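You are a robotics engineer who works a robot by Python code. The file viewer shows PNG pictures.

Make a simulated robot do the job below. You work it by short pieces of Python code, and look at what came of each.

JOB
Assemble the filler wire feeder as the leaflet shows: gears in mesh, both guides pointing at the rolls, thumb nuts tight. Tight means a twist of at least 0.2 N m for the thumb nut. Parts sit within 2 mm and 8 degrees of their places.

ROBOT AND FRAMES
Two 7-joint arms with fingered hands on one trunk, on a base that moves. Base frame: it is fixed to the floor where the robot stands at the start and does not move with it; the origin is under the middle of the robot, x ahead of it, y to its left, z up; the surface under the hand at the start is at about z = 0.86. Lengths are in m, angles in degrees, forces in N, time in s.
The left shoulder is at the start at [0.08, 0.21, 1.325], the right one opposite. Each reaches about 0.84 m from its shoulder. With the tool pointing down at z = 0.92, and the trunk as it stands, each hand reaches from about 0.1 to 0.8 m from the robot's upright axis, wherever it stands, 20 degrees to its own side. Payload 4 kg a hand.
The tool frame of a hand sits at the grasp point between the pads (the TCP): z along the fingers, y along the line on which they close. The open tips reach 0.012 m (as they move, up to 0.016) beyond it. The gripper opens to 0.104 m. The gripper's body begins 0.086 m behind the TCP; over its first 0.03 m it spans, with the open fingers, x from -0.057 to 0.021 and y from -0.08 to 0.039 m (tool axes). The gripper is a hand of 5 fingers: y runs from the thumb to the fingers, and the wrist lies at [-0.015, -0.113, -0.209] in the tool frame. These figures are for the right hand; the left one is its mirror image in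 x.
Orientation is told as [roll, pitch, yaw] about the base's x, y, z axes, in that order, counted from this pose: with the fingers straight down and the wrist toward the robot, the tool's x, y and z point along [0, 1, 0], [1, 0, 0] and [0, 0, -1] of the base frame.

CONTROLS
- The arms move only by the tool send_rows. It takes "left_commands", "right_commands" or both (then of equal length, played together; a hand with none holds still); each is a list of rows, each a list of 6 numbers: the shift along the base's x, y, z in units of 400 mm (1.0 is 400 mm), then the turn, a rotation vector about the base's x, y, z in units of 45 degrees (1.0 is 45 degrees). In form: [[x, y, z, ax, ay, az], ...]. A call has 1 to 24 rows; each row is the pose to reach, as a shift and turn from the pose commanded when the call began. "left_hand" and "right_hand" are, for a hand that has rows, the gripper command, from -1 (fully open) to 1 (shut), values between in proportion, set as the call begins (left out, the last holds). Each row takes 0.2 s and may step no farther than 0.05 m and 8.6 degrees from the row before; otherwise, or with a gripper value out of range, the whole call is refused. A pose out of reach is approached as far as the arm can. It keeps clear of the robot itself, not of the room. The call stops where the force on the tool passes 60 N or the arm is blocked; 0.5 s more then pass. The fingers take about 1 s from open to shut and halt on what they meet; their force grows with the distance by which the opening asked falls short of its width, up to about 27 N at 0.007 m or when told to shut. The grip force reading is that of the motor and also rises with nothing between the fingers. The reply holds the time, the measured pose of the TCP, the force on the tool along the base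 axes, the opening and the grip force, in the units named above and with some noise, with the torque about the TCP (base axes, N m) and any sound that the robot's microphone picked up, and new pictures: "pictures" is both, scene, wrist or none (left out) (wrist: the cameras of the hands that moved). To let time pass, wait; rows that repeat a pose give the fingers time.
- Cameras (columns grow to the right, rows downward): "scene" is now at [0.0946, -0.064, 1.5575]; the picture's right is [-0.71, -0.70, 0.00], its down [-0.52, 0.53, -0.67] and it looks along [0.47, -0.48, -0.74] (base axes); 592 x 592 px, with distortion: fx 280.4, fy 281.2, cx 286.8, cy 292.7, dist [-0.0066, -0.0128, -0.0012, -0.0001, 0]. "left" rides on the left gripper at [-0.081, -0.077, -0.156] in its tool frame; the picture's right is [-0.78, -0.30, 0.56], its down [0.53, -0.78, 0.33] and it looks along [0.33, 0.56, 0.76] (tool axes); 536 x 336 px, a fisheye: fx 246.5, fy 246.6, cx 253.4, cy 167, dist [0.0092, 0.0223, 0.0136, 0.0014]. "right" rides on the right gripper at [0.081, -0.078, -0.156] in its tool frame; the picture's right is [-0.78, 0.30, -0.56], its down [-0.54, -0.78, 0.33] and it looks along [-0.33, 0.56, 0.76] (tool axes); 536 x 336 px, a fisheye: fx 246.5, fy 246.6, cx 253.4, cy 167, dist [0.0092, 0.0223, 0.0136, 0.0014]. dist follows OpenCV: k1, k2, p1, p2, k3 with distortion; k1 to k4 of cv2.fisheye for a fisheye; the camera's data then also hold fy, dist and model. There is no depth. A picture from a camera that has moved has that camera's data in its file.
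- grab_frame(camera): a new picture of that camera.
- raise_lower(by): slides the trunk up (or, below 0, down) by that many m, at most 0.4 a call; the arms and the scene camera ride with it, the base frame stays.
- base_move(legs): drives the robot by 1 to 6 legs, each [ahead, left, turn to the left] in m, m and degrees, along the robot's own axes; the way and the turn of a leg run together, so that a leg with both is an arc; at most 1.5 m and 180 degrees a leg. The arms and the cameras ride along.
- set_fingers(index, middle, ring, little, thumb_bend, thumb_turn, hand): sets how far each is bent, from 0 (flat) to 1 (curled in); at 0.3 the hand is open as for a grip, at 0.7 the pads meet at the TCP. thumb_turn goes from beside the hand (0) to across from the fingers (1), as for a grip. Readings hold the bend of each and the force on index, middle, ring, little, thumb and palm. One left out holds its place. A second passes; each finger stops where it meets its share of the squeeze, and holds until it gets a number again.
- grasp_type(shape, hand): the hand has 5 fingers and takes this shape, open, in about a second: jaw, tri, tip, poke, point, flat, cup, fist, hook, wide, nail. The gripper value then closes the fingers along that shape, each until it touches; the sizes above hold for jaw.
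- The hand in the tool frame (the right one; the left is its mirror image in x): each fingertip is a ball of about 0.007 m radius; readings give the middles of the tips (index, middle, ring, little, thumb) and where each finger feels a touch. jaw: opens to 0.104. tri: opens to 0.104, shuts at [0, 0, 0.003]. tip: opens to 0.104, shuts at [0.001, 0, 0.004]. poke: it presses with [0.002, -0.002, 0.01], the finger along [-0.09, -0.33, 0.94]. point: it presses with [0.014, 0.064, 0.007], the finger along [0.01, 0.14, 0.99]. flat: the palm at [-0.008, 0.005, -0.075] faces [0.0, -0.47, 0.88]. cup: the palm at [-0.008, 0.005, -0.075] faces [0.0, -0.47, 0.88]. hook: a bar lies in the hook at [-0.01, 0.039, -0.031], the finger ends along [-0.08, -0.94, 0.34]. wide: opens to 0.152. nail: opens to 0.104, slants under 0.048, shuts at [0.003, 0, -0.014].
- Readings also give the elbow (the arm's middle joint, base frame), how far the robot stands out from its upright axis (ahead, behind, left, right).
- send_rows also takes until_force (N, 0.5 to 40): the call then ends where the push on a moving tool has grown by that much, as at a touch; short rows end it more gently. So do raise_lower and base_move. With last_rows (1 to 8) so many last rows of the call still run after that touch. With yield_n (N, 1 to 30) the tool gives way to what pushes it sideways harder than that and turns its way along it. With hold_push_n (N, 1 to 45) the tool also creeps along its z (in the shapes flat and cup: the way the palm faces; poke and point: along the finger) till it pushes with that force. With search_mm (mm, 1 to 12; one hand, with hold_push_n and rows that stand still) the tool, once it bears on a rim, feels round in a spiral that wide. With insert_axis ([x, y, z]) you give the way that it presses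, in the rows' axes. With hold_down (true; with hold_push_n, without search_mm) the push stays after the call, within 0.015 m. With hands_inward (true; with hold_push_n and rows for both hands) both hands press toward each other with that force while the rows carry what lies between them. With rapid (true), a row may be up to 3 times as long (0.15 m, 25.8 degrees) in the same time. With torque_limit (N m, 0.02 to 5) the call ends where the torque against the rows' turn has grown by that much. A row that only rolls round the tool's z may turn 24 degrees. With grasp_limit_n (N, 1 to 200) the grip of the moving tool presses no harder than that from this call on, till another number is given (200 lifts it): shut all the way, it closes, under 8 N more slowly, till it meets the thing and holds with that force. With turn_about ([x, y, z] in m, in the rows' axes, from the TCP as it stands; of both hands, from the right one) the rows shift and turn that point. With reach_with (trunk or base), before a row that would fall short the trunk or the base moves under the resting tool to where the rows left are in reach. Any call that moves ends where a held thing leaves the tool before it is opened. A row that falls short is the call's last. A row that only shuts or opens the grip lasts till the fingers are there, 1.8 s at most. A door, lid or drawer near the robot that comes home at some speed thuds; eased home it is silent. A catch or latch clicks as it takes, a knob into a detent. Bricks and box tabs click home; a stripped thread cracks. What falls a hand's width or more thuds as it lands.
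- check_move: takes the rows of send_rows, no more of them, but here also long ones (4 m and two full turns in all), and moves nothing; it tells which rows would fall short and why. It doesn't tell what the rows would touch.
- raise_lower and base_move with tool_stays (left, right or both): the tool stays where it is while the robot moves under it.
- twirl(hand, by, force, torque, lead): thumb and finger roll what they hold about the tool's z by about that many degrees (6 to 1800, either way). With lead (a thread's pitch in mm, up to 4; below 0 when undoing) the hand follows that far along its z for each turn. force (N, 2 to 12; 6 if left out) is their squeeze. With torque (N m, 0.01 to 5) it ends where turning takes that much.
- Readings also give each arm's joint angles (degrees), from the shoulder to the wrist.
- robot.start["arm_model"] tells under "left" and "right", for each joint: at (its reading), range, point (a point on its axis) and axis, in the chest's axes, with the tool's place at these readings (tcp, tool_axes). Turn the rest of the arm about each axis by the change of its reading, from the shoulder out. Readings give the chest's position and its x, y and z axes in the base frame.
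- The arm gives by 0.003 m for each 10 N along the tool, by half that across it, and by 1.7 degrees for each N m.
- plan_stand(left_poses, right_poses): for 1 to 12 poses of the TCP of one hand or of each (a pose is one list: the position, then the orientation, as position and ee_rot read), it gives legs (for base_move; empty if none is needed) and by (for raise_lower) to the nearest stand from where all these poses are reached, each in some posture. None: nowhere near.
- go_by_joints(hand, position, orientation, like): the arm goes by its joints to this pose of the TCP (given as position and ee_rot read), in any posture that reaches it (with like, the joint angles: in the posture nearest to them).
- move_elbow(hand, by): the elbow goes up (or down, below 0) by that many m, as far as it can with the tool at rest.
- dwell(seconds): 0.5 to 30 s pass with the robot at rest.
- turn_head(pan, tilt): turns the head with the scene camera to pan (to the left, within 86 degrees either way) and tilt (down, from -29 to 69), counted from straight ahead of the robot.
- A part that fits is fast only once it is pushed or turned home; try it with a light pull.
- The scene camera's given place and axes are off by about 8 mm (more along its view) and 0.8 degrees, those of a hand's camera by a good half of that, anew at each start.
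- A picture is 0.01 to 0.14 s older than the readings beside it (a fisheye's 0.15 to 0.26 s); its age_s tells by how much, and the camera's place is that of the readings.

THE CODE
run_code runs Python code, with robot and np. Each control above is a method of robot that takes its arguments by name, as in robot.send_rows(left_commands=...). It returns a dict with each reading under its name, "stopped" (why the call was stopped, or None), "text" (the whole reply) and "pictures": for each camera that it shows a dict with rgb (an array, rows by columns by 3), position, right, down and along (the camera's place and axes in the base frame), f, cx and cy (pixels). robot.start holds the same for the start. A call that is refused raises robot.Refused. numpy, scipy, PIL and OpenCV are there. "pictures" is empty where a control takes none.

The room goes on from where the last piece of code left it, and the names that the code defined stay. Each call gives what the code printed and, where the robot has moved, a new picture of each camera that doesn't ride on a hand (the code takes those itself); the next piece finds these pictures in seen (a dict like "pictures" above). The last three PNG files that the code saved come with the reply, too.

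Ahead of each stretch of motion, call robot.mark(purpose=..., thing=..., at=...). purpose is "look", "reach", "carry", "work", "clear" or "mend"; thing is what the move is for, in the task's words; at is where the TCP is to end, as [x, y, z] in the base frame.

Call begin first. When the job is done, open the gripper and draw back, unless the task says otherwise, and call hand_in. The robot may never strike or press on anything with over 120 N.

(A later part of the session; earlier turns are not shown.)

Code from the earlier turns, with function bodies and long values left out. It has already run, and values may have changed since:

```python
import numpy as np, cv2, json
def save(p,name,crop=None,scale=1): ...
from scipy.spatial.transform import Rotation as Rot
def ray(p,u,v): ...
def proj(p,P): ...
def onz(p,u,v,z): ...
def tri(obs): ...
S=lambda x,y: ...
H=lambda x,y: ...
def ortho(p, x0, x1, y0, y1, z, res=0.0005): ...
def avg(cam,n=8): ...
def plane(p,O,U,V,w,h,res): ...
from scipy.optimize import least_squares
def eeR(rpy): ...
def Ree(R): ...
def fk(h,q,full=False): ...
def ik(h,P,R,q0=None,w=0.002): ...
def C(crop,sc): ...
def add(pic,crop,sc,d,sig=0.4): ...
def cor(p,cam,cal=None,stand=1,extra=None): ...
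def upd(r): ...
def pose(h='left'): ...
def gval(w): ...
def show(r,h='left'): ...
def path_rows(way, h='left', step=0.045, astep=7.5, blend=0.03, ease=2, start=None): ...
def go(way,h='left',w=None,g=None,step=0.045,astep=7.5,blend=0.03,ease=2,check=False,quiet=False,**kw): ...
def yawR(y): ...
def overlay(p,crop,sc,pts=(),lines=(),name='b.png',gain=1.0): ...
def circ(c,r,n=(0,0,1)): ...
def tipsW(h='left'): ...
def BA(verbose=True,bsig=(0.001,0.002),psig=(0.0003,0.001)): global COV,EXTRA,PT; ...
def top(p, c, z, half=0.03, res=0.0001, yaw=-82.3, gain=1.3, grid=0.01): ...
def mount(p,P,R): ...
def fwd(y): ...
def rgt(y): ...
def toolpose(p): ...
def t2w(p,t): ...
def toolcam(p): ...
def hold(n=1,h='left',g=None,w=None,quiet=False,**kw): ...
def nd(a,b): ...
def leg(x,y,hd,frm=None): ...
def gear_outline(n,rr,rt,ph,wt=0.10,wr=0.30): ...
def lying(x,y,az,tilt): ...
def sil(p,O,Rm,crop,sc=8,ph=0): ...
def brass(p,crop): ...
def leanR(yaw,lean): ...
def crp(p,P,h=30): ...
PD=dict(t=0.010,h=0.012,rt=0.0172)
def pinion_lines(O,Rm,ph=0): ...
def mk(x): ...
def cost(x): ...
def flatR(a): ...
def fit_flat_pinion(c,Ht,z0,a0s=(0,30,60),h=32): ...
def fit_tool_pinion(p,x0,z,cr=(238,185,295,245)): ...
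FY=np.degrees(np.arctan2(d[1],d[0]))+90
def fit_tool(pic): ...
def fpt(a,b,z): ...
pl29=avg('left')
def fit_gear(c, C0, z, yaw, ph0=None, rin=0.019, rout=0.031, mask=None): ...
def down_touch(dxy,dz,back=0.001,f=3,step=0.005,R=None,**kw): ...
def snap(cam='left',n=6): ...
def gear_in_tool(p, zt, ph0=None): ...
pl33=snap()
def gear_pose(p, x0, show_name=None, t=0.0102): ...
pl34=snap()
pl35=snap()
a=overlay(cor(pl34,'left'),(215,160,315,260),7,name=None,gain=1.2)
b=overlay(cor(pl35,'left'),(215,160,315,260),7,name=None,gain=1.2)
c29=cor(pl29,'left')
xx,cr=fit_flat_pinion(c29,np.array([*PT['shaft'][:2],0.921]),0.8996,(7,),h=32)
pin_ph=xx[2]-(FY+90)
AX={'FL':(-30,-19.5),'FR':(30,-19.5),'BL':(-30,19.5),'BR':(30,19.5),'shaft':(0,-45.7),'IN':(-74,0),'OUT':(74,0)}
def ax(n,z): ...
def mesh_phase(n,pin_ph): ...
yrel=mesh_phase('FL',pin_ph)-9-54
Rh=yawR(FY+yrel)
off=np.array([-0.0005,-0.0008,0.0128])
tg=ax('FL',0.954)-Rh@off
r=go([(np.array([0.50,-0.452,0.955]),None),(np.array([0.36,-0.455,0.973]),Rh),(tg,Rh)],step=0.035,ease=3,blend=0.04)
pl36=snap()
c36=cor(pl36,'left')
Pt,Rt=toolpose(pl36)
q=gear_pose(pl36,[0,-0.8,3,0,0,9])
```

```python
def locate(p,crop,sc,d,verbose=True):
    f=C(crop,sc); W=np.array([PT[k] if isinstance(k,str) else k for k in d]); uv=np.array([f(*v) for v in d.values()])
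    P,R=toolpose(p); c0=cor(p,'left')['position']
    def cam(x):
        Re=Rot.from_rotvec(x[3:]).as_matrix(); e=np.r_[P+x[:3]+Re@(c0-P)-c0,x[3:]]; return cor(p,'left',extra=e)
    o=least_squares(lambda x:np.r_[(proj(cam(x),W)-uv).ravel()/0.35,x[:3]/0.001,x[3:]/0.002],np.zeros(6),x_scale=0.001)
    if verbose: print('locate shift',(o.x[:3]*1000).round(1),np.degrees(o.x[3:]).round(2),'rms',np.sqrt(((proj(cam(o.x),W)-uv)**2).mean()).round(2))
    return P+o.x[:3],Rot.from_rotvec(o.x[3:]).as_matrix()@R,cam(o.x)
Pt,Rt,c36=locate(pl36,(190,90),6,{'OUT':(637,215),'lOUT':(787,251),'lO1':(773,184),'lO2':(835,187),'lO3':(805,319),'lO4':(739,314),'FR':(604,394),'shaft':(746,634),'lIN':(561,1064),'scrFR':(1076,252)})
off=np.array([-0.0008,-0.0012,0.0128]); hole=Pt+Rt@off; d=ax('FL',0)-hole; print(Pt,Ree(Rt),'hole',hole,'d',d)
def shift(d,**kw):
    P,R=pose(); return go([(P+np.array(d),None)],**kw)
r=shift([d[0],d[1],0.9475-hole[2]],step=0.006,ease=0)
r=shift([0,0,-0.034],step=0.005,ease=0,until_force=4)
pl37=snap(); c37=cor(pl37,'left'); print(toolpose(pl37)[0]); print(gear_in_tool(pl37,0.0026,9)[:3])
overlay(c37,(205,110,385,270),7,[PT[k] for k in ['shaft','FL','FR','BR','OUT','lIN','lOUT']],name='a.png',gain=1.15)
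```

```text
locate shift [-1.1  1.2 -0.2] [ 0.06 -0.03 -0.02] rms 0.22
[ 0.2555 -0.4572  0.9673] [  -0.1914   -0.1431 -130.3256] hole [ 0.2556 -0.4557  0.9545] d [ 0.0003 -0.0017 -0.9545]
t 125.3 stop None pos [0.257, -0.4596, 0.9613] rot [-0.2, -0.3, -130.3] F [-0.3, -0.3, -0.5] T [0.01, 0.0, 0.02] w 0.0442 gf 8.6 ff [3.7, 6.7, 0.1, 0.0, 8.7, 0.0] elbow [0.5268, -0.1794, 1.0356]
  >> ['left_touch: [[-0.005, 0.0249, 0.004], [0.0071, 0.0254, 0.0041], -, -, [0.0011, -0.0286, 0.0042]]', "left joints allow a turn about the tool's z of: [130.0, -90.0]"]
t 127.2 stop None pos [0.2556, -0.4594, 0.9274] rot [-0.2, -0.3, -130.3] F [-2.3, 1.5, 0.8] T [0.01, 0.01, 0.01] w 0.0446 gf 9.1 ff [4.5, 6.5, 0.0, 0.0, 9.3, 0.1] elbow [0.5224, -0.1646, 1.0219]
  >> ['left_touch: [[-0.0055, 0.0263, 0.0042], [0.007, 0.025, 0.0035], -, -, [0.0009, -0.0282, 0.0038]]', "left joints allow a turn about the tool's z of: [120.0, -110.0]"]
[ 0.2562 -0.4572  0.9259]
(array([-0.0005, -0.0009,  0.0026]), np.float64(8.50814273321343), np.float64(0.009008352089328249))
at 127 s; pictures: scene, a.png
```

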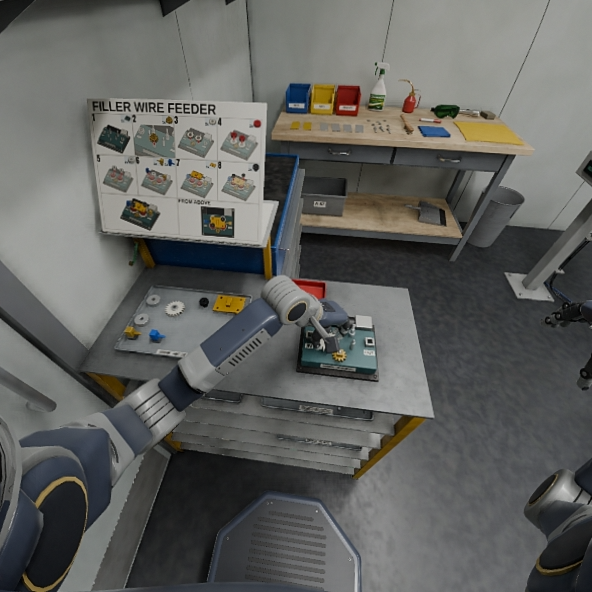

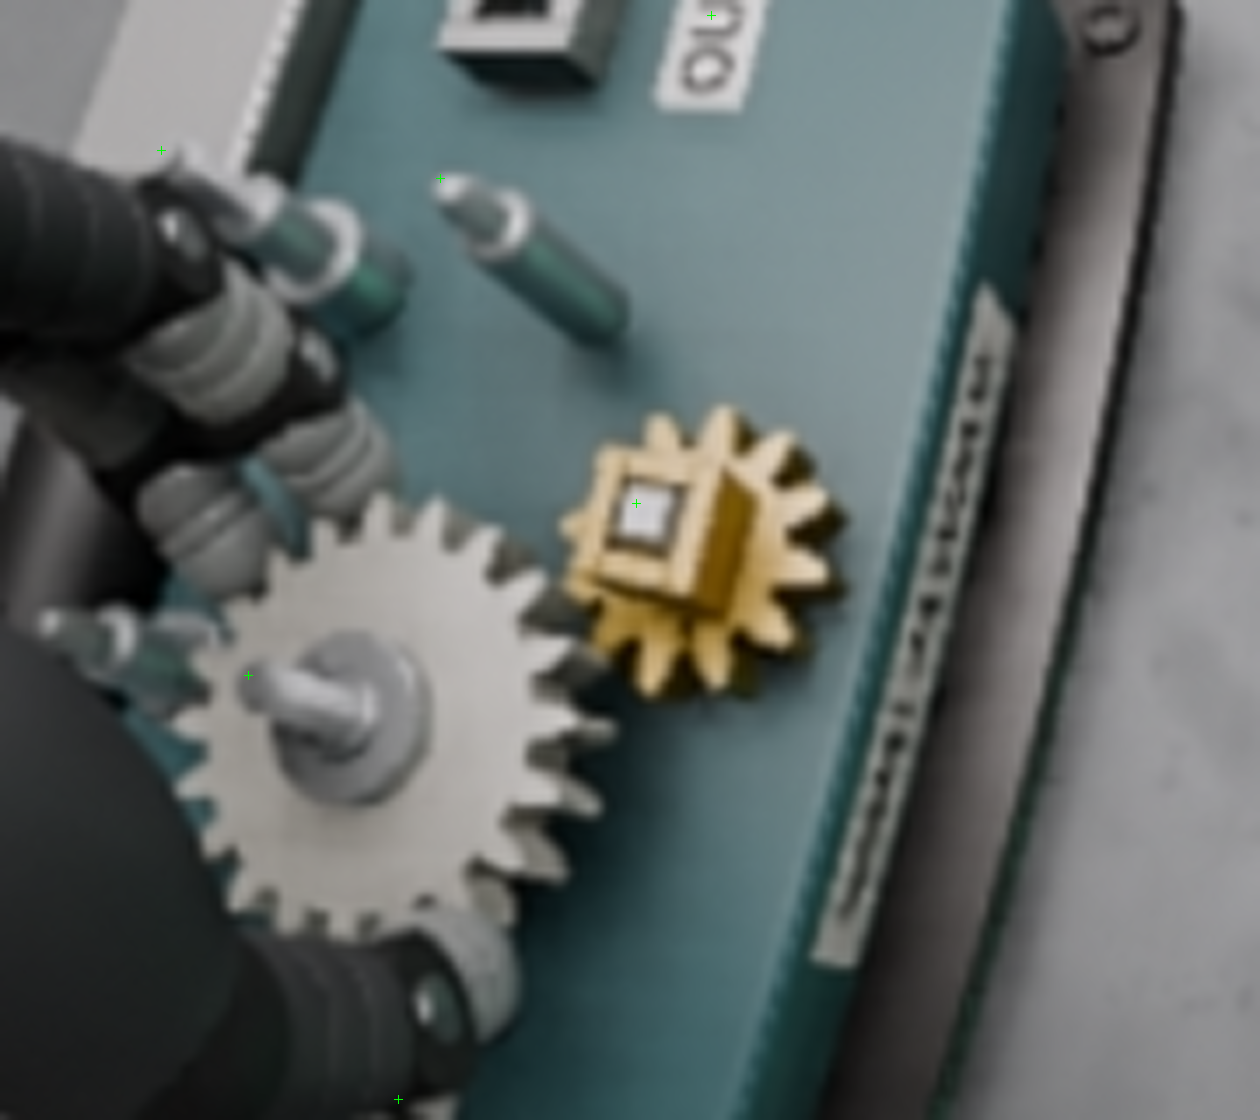

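```python
P,R=pose()
r=down_touch([-0.0005,0.0004],0.0165,back=0,f=4.5,step=0.003,R=Rot.from_euler('z',0.5,degrees=True).as_matrix()@R)
pl38=snap(); c38=cor(pl38,'left'); print(toolpose(pl38)[0]); print(gear_in_tool(pl38,0.0026,9)[:3])
overlay(c38,(215,130,355,270),8,name='a.png',gain=1.15)
```

```text
t 128.8 stop None pos [0.257, -0.4598, 0.9116] rot [0.1, 0.1, -129.7] F [-0.3, 2.0, 3.2] T [0.04, 0.02, 0.02] w 0.0451 gf 8.7 ff [5.5, 5.9, 0.0, 0.1, 10.5, 0.0] elbow [0.5174, -0.1612, 1.0189]
  >> ['left_touch: [[-0.0062, 0.0269, 0.0059], [0.0072, 0.0249, 0.0042], -, -, [0.0014, -0.0278, 0.0028]]', "left joints allow a turn about the tool's z of: [120.0, -160.0]"]
[ 0.2562 -0.4579  0.9124]
(array([-0.0005, -0.0007,  0.0026]), np.float64(8.804783291765688), np.float64(0.025352871732464876))
at 129 s; pictures: scene, a.png
```

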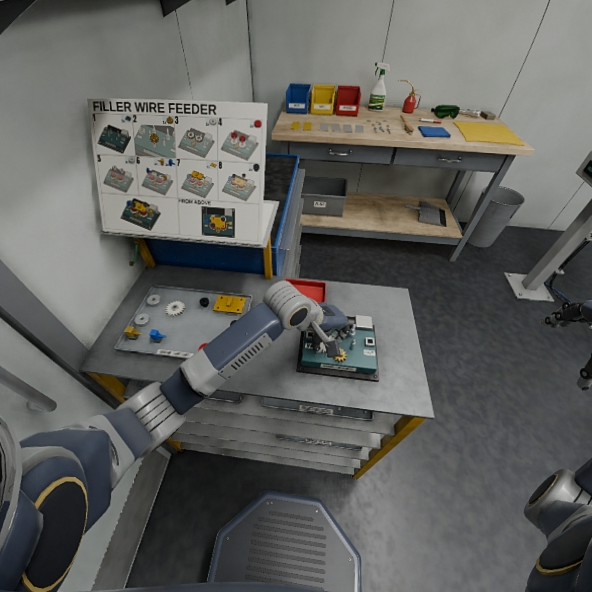

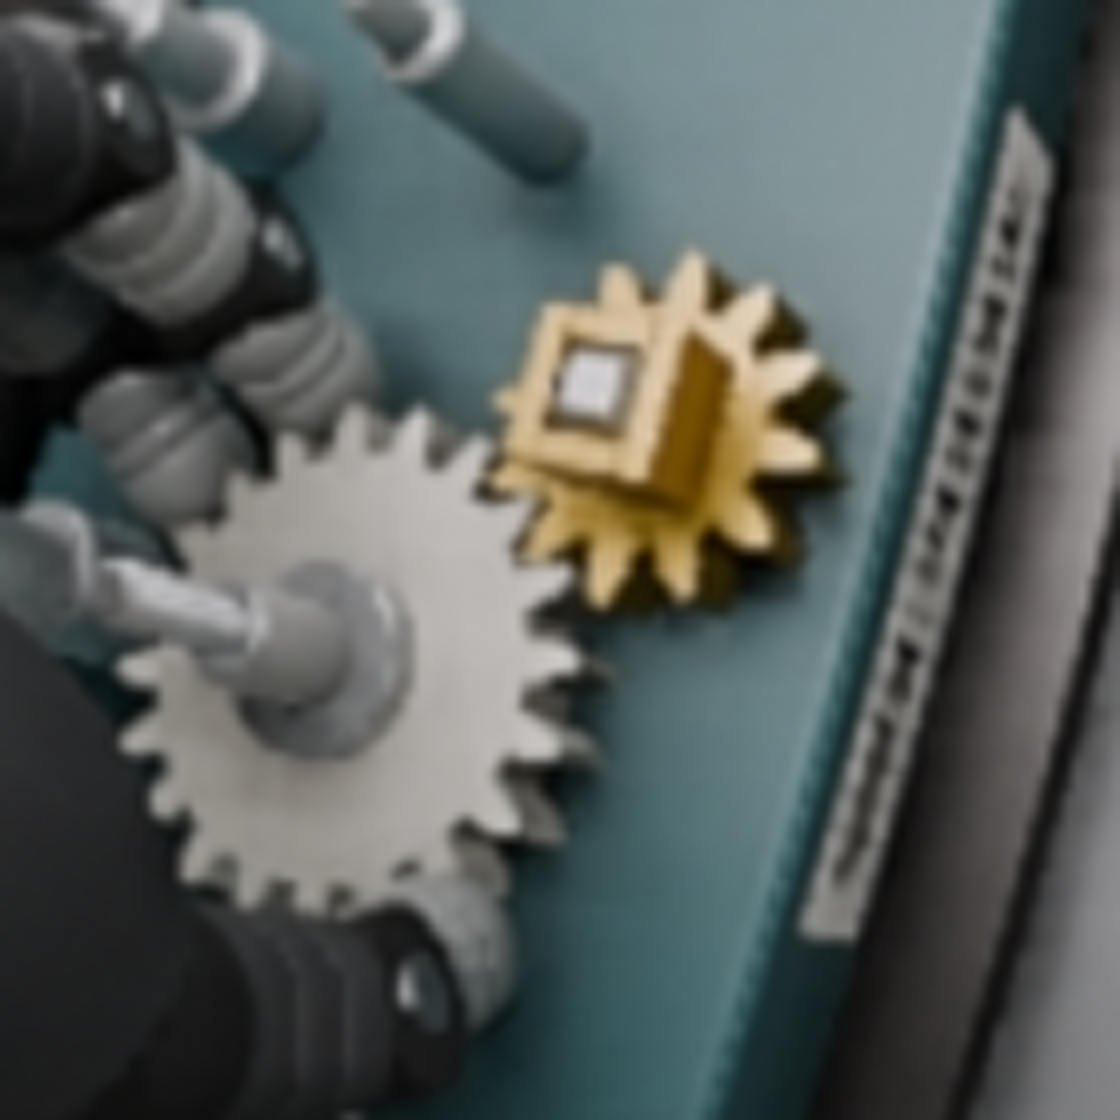

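```python
P,R=pose(); robot.mark(purpose='clear',thing='first white gear',at=[float(P[0]),float(P[1]),0.975])
r=upd(robot.send_rows(left_commands=[[0,0,0.001/0.4,0,0,0]],left_hand=gval(0.064))); show(r); print(r['left_fingertips'])
pl39=snap()
GA=np.array([0.7045,-0.4802,0.8748]); yw=FY+40.3; P,R=pose()
way=[(P+[0,0,0.062],None),(np.array([0.36,-0.45,0.98]),yawR(FY-22)),(np.array([GA[0]-0.03,GA[1]+0.01,0.94]),yawR(yw)),(np.array([GA[0],GA[1],0.903]),yawR(yw))]
go(way,check=True)
if max(r['left_finger forces'])<0.8:
    robot.mark(purpose='reach',thing='second white gear',at=[float(GA[0]),float(GA[1]),0.878])
    r=go(way,blend=0.03)
    pl40=snap(); c40=cor(pl40,'left'); Pt,Rt=toolpose(pl40); G_,ph,cs=fit_gear(c40,GA,0.8748,FY); print(Pt,Ree(Rt),G_,ph,cs,'in tool',Rt.T@(G_-Pt))
    save(np.clip(pl40['rgb']*1.2,0,255),'b.png',None,2)
overlay(cor(pl39,'left'),(215,130,355,270),7,name='a.png',gain=1.15)
```

```text
t 129.4 stop None pos [0.2569, -0.4593, 0.9123] rot [0.0, 0.0, -129.7] F [-0.5, 0.9, 2.6] T [-0.02, 0.04, -0.03] w 0.0488 gf 0.1 ff [3.2, 0.5, 0.0, 0.0, 0.3, 0.1] elbow [0.5204, -0.1578, 1.0182]
  >> ['left_touch: [[-0.0119, 0.0306, 0.0092], [0.0088, 0.0259, 0.0078], -, -, -]', "left joints allow a turn about the tool's z of: [120.0, -160.0]"]
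[[-0.009, 0.031, 0.0043], [0.0088, 0.0304, 0.0041], [0.0253, -0.0037, -0.0652], [0.0372, -0.0058, -0.0701], [-0.0002, -0.0346, 0.0032]]
16 every row is in reach
left fingertips at the last pose, as now bent (base frame): [[0.726, -0.512, 0.897], [0.738, -0.499, 0.897], [0.716, -0.458, 0.964], [0.723, -0.448, 0.97], [0.675, -0.454, 0.898]]
at 130 s; pictures: scene, a.png
```

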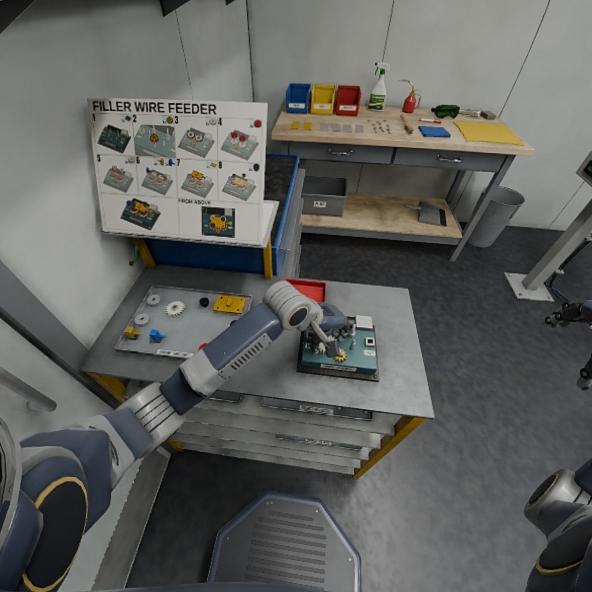

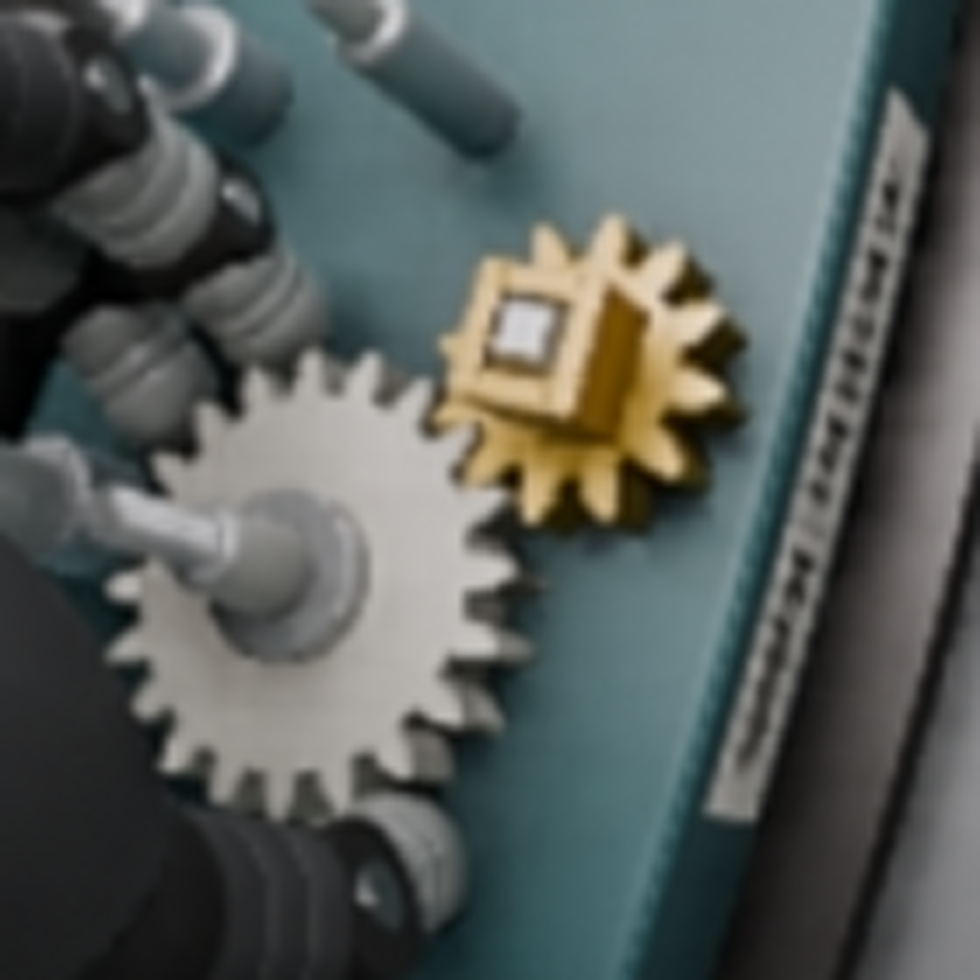

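```python
robot.mark(purpose='reach',thing='second white gear',at=[float(GA[0]),float(GA[1]),0.878])
rows=path_rows(way,blend=0.03); rows=[[0,0,0.003/0.4,0,0,0]]+rows
r=upd(robot.send_rows(left_commands=rows)); show(r); print(r['left_joint angles'])
pl40=snap(); c40=cor(pl40,'left'); Pt,Rt=toolpose(pl40); G_,ph,cs=fit_gear(c40,GA,0.8748,FY); print(Pt,Ree(Rt),G_,ph,cs,'in tool',Rt.T@(G_-Pt))
save(np.clip(pl40['rgb']*1.2,0,255),'b.png',None,2)
pr40=snap('right'); save(np.clip(pr40['rgb']*1.1,0,255),'a.png',(0,0,140,150),7)
```

```text
t 134.2 stop None pos [0.7042, -0.4803, 0.9016] rot [-0.1, -0.2, -42.0] F [-0.5, -0.3, 0.0] T [0.02, 0.0, 0.02] w 0.0636 gf 0.1 ff [0.0, 0.1, 0.0, 0.0, 0.1, 0.1] elbow [0.5764, -0.1139, 1.0188]
  >> ["left joints allow a turn about the tool's z of: [120.0, -90.0]"]
[40.1, 34.3, -35.4, 76.5, -1.6, -74.0, 35.7]
[ 0.7041 -0.4802  0.9019] [ -0.0219  -0.0653 -42.068 ] [ 0.7028 -0.4796  0.8748] 13.382093888789345 0.004990623759625359 in tool [-0.0004 -0.0014  0.0271]
at 134 s; pictures: scene, b.png, a.png
```

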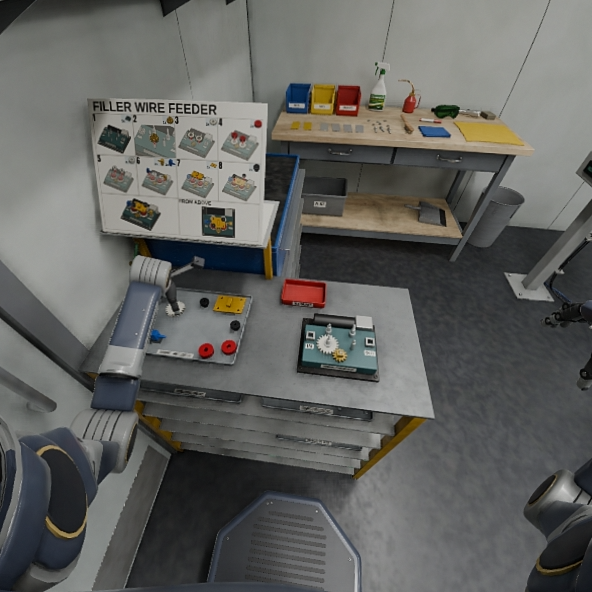

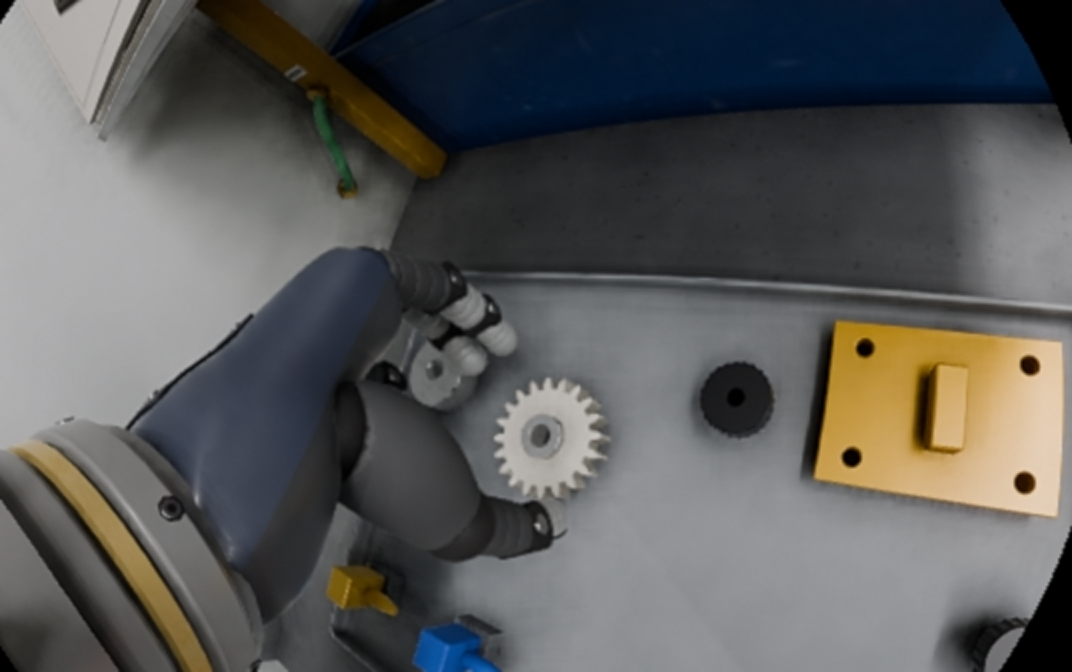

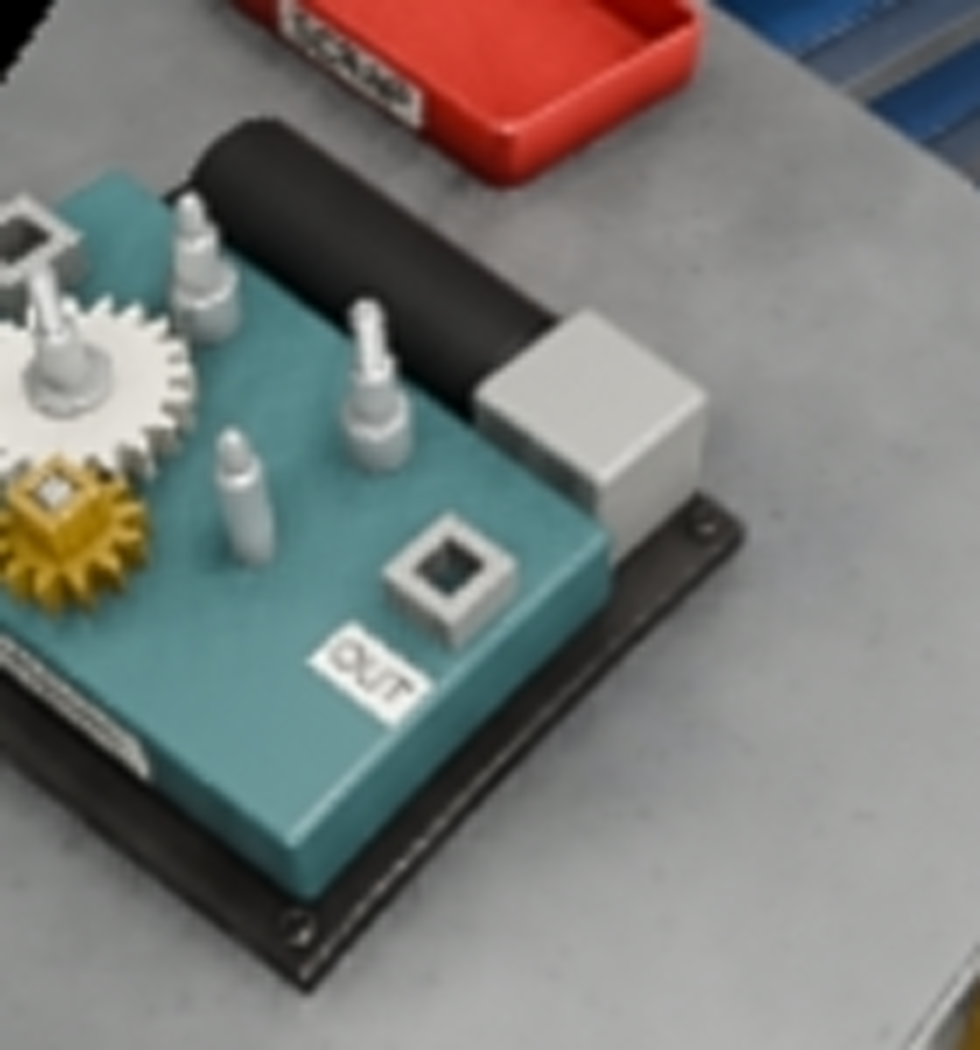

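```python
d=(G_-Pt)[:2]*0.8
r=down_touch(d,Pt[2]-0.874,left_hand=gval(0.070))
r=upd(robot.send_rows(left_commands=[[0,0,0.0004/0.4,0,0,0]]*4,left_hand=1,grasp_limit_n=9)); show(r); print(r['left_fingertips'])
pl41=snap(); g=gear_in_tool(pl41,0.0024); print(g[:3],toolpose(pl41)[0])
save(top(g[3],[g[0][1],g[0][0]],-0.0024,half=0.045,yaw=0,gain=1.2,grid=0.005),'a.png')
Rh=yawR(FY+47.8); go([(np.array([0.60,-0.46,0.95]),None),(np.array([0.36,-0.465,0.975]),Rh),(ax('FR',0.967),Rh),(ax('FR',0.912),Rh)],check=True)
```

```text
t 136.0 stop None pos [0.7022, -0.4796, 0.876] rot [-0.1, -0.3, -42.0] F [-0.2, 0.2, 2.5] T [-0.05, -0.12, -0.02] w 0.0702 gf 0.0 ff [0.1, 2.6, 0.0, 0.0, 0.1, 0.0] elbow [0.5646, -0.1051, 1.0119]
  >> ['left_touch: [-, [0.0109, 0.0425, 0.0127], -, -, -]', "left joints allow a turn about the tool's z of: [110.0, -90.0]"]
t 137.5 stop None pos [0.7027, -0.4799, 0.8764] rot [0.2, -0.5, -42.1] F [1.4, -1.0, 3.5] T [-0.03, -0.12, -0.02] w 0.0518 gf 0.1 ff [0.2, 3.1, 0.1, 0.0, 0.0, 0.1] elbow [0.5662, -0.1042, 1.0109]
  >> ['left_mean force: [1.27, -1.14, 2.99]', 'left_touch: [-, [0.0124, 0.0339, 0.0123], -, -, -]', 'right_mean force: [0.0, -0.06, 0.09]', "left joints allow a turn about the tool's z of: [110.0, -90.0]"]
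[[-0.0082, 0.0305, 0.0039], [0.0085, 0.0344, 0.0039], [0.0252, -0.0072, -0.055], [0.0374, -0.0086, -0.0607], [-0.0001, -0.0361, 0.0027]]
(array([ 0.0014, -0.0003,  0.0024]), np.float64(9.223580527152134), np.float64(0.009608189900335908)) [ 0.7009 -0.4797  0.8769]
15 every row is in reach
left fingertips at the last pose, as now bent (base frame): [[0.217, -0.49, 0.906], [0.229, -0.477, 0.906], [0.205, -0.441, 0.965], [0.211, -0.43, 0.971], [0.167, -0.445, 0.908]]
at 138 s; pictures: scene, a.png
```

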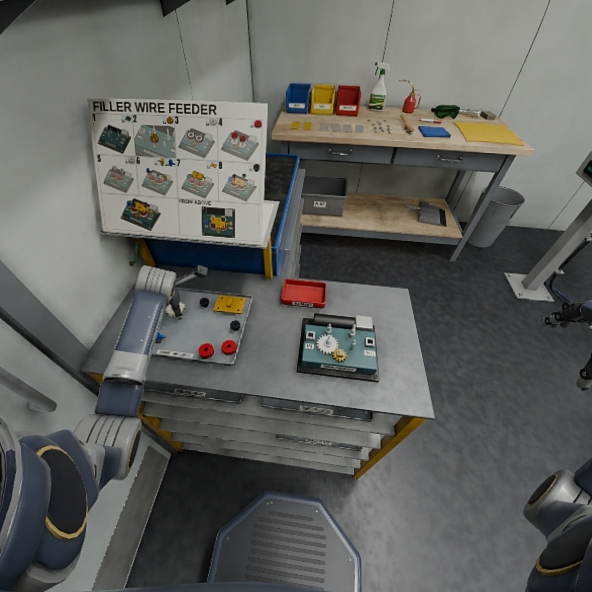

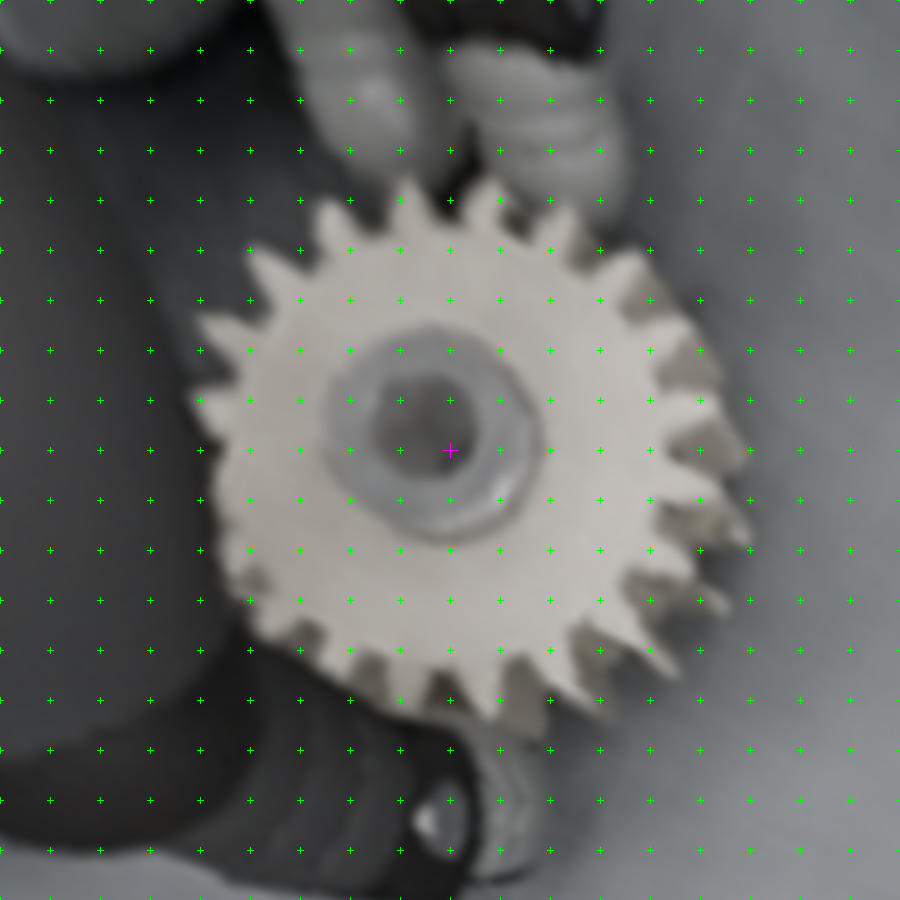

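```python
r=upd(robot.send_rows(left_commands=[[0,0,0.001/0.4,0,0,0]]*4)); show(r); print(r['left_fingertips'])
pl41=snap(); g=gear_in_tool(pl41,0.0024); print(g[:3],toolpose(pl41)[0])
save(top(g[3],[g[0][1],g[0][0]],-0.0024,half=0.045,yaw=0,gain=1.2,grid=0.005),'a.png')
```

```text
t 138.8 stop None pos [0.7023, -0.4791, 0.8765] rot [0.0, 0.0, -42.0] F [0.9, -0.4, -0.6] T [0.01, 0.03, -0.02] w 0.0454 gf 8.7 ff [4.6, 4.4, 0.0, 0.0, 9.0, 0.0] elbow [0.5674, -0.105, 1.0146]
  >> ['left_mean force: [0.24, -0.57, 0.88]', 'left_touch: [[-0.0077, 0.0255, 0.0044], [0.0059, 0.0251, 0.0034], -, -, [0.0, -0.028, 0.0026]]', 'right_mean force: [0.0, 0.09, 0.13]', "left joints allow a turn about the tool's z of: [110.0, -90.0]"]
[[-0.0088, 0.0283, 0.0037], [0.0095, 0.0289, 0.0044], [0.0254, -0.0072, -0.0607], [0.0357, -0.007, -0.0675], [0.0005, -0.033, 0.003]]
(array([ 0.0004, -0.0013,  0.0024]), np.float64(10.126603267804722), np.float64(0.010991715611446627)) [ 0.7022 -0.4787  0.8757]
at 139 s; pictures: scene, a.png
```

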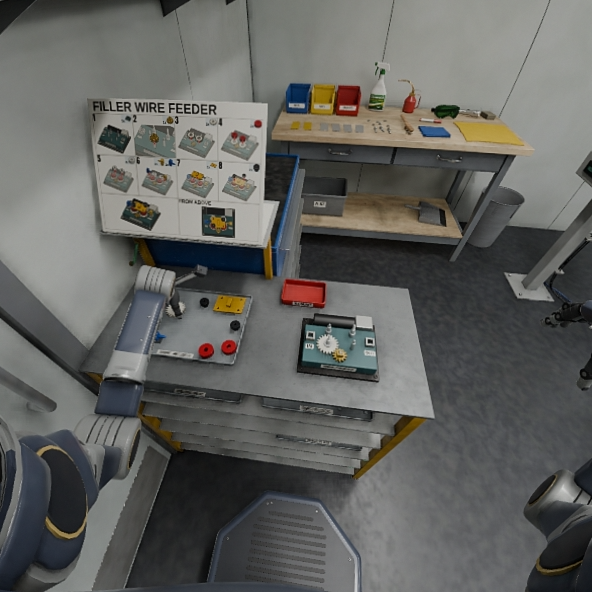

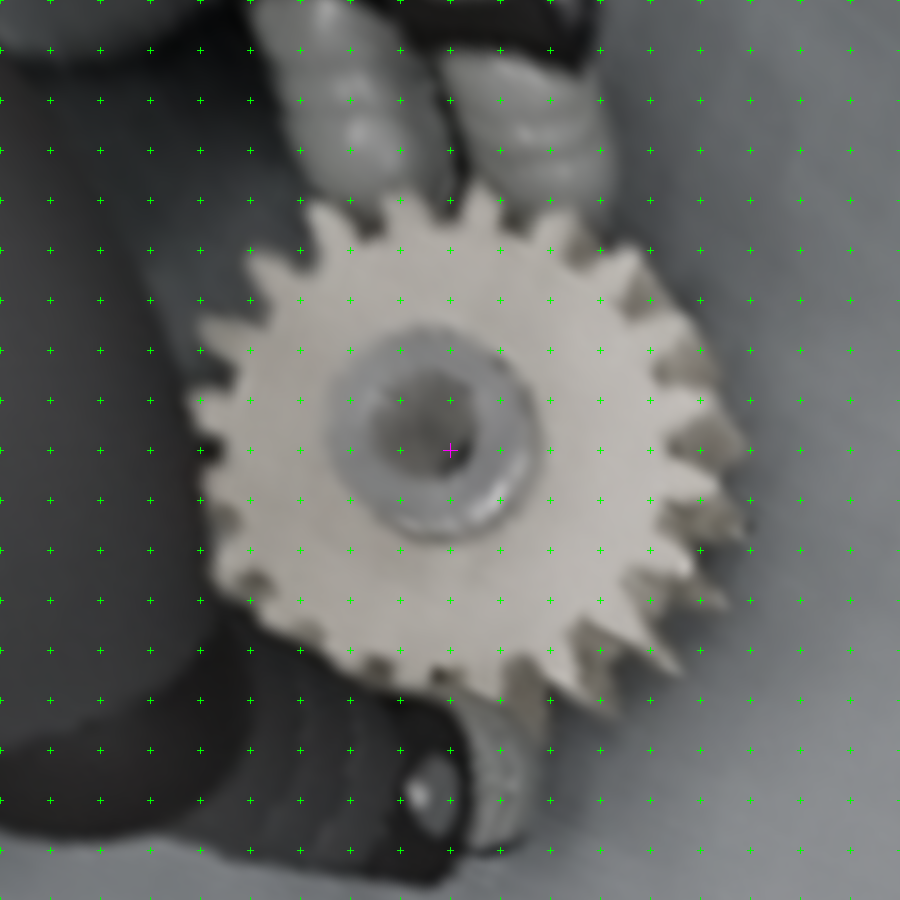

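```python
P,R=pose(); robot.mark(purpose='carry',thing='second white gear',at=[float(PT['FR'][0]),float(PT['FR'][1]),0.912])
Rh=yawR(FY+47.1); off=np.array([0.0,-0.0015,0.0124]); tg=ax('FR',0.950)-Rh@off
r=go([(P+[0,0,0.05],None),(np.array([0.50,-0.465,0.955]),None),(np.array([0.33,-0.462,0.975]),Rh),(tg+[0.02,0,0.01],Rh),(tg,Rh)],step=0.035,ease=3,blend=0.03); print(r['left_fingertips'],r['left_joint angles'])
pl42=snap(); c42=cor(pl42,'left'); Pt,Rt=toolpose(pl42); print(Pt,Ree(Rt)); print(gear_in_tool(pl42,0.0022,9)[:3])
overlay(c42,(205,95,425,295),6,[PT[k] for k in ['shaft','FL','FR','BL','BR','OUT','lOUT','lO1','lO2','lO3','lO4','gb1','gb2','gb4','scrBR','scrFR']],name='a.png',gain=1.15)
```

```text
t 143.7 stop None pos [0.1991, -0.4676, 0.9609] rot [0.1, -0.1, -35.5] F [0.7, -0.3, -0.9] T [0.03, -0.04, -0.01] w 0.0455 gf 9.7 ff [5.7, 4.3, 0.1, 0.0, 9.4, 0.1] elbow [0.3503, -0.2207, 1.08]
  >> ['left_touch: [[-0.007, 0.0249, 0.0033], [0.0052, 0.0267, 0.0036], -, -, [-0.0001, -0.0272, 0.0033]]', "left joints allow a turn about the tool's z of: [200.0, -50.0]"]
[[-0.009, 0.0287, 0.0048], [0.0084, 0.0299, 0.0041], [0.0258, -0.0037, -0.0663], [0.0373, -0.0047, -0.0717], [-0.0001, -0.0319, 0.0026]] [-37.0, 52.6, -27.8, 56.3, -15.8, -111.7, 94.9]
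[ 0.1976 -0.4662  0.9614] [  0.0221   0.0157 -35.5463]
(array([-0.0006, -0.001 ,  0.0022]), np.float64(9.662899515845806), np.float64(0.02409358209474789))
at 144 s; pictures: scene, a.png
```

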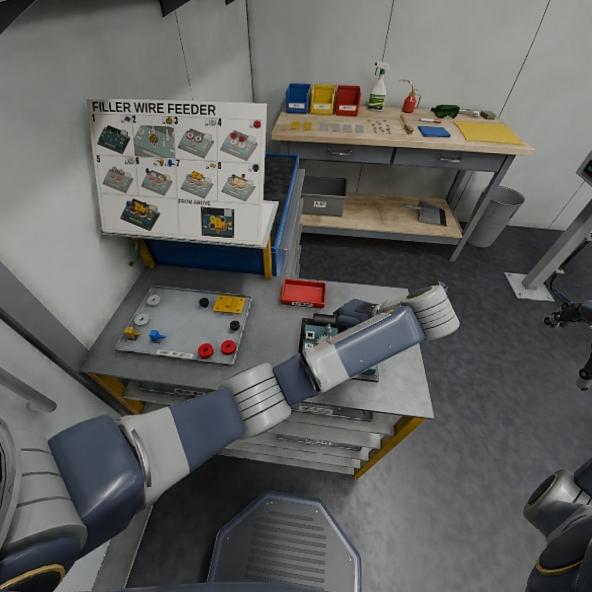

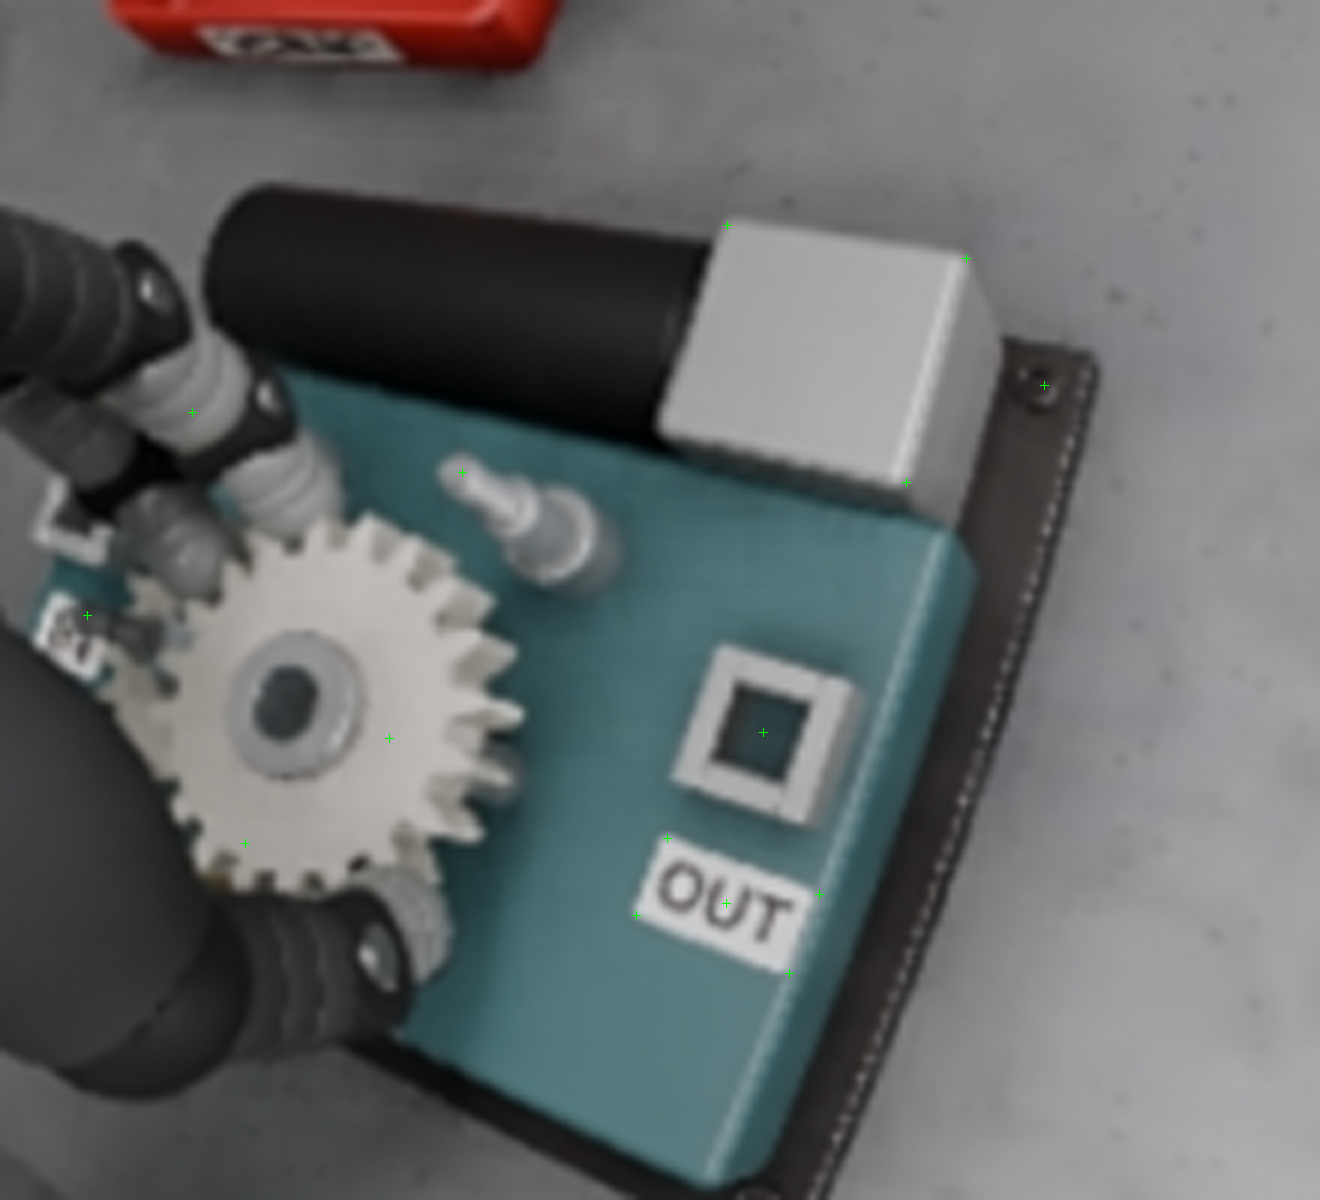

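```python
Pt,Rt,c42=locate(pl42,(205,95),6,{'OUT':(762,732),'lOUT':(725,903),'lO4':(666,834),'lO3':(634,913),'lO2':(786,973),'BR':(458,473),'gb1':(966,256),'gb4':(727,219),'scrBR':(1038,389)})
off=np.array([-0.0006,-0.0010,0.0124]); hole=Pt+Rt@off; d=ax('FR',0)-hole; print(Pt,Ree(Rt),'hole',hole,'d',d)
P,R=pose(); Rw=Rot.from_euler('z',0.3,degrees=True).as_matrix()@R
r=down_touch(d[:2],hole[2]-0.8990,back=0,f=4.5,step=0.005,R=Rw)
pl43=snap(); c43=cor(pl43,'left'); print(toolpose(pl43)[0]); print(gear_in_tool(pl43,0.0022,9)[:3])
overlay(c43,(195,130,345,280),7,name='a.png',gain=1.15)
pr43=snap('right'); save(np.clip(pr43['rgb']*1.1,0,255),'b.png',(0,0,140,150),7)
```

```text
locate shift [-0.3  0.  -0.2] [-0.01  0.05  0.02] rms 0.4
[ 0.1973 -0.4662  0.9612] [ -0.0194   0.0512 -35.5233] hole [ 0.1961 -0.4661  0.9488] d [ 0.0003  0.0007 -0.9488]
t 146.1 stop None pos [0.1967, -0.466, 0.9128] rot [0.3, -0.1, -35.1] F [-2.2, -1.5, 0.4] T [-0.02, -0.05, -0.05] w 0.0457 gf 9.1 ff [6.0, 5.3, 0.1, 0.1, 9.7, 0.0] elbow [0.3487, -0.2067, 1.067]
  >> ['left_touch: [[-0.0068, 0.025, 0.0045], [0.0067, 0.0275, 0.0022], -, -, [-0.0007, -0.0285, 0.0035]]', "left joints allow a turn about the tool's z of: [190.0, -40.0]"]
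[ 0.196  -0.4656  0.9128]
(array([-0.0001, -0.0013,  0.0022]), np.float64(9.97443097159314), np.float64(0.021430972560024058))
at 146 s; pictures: scene, a.png, b.png
```

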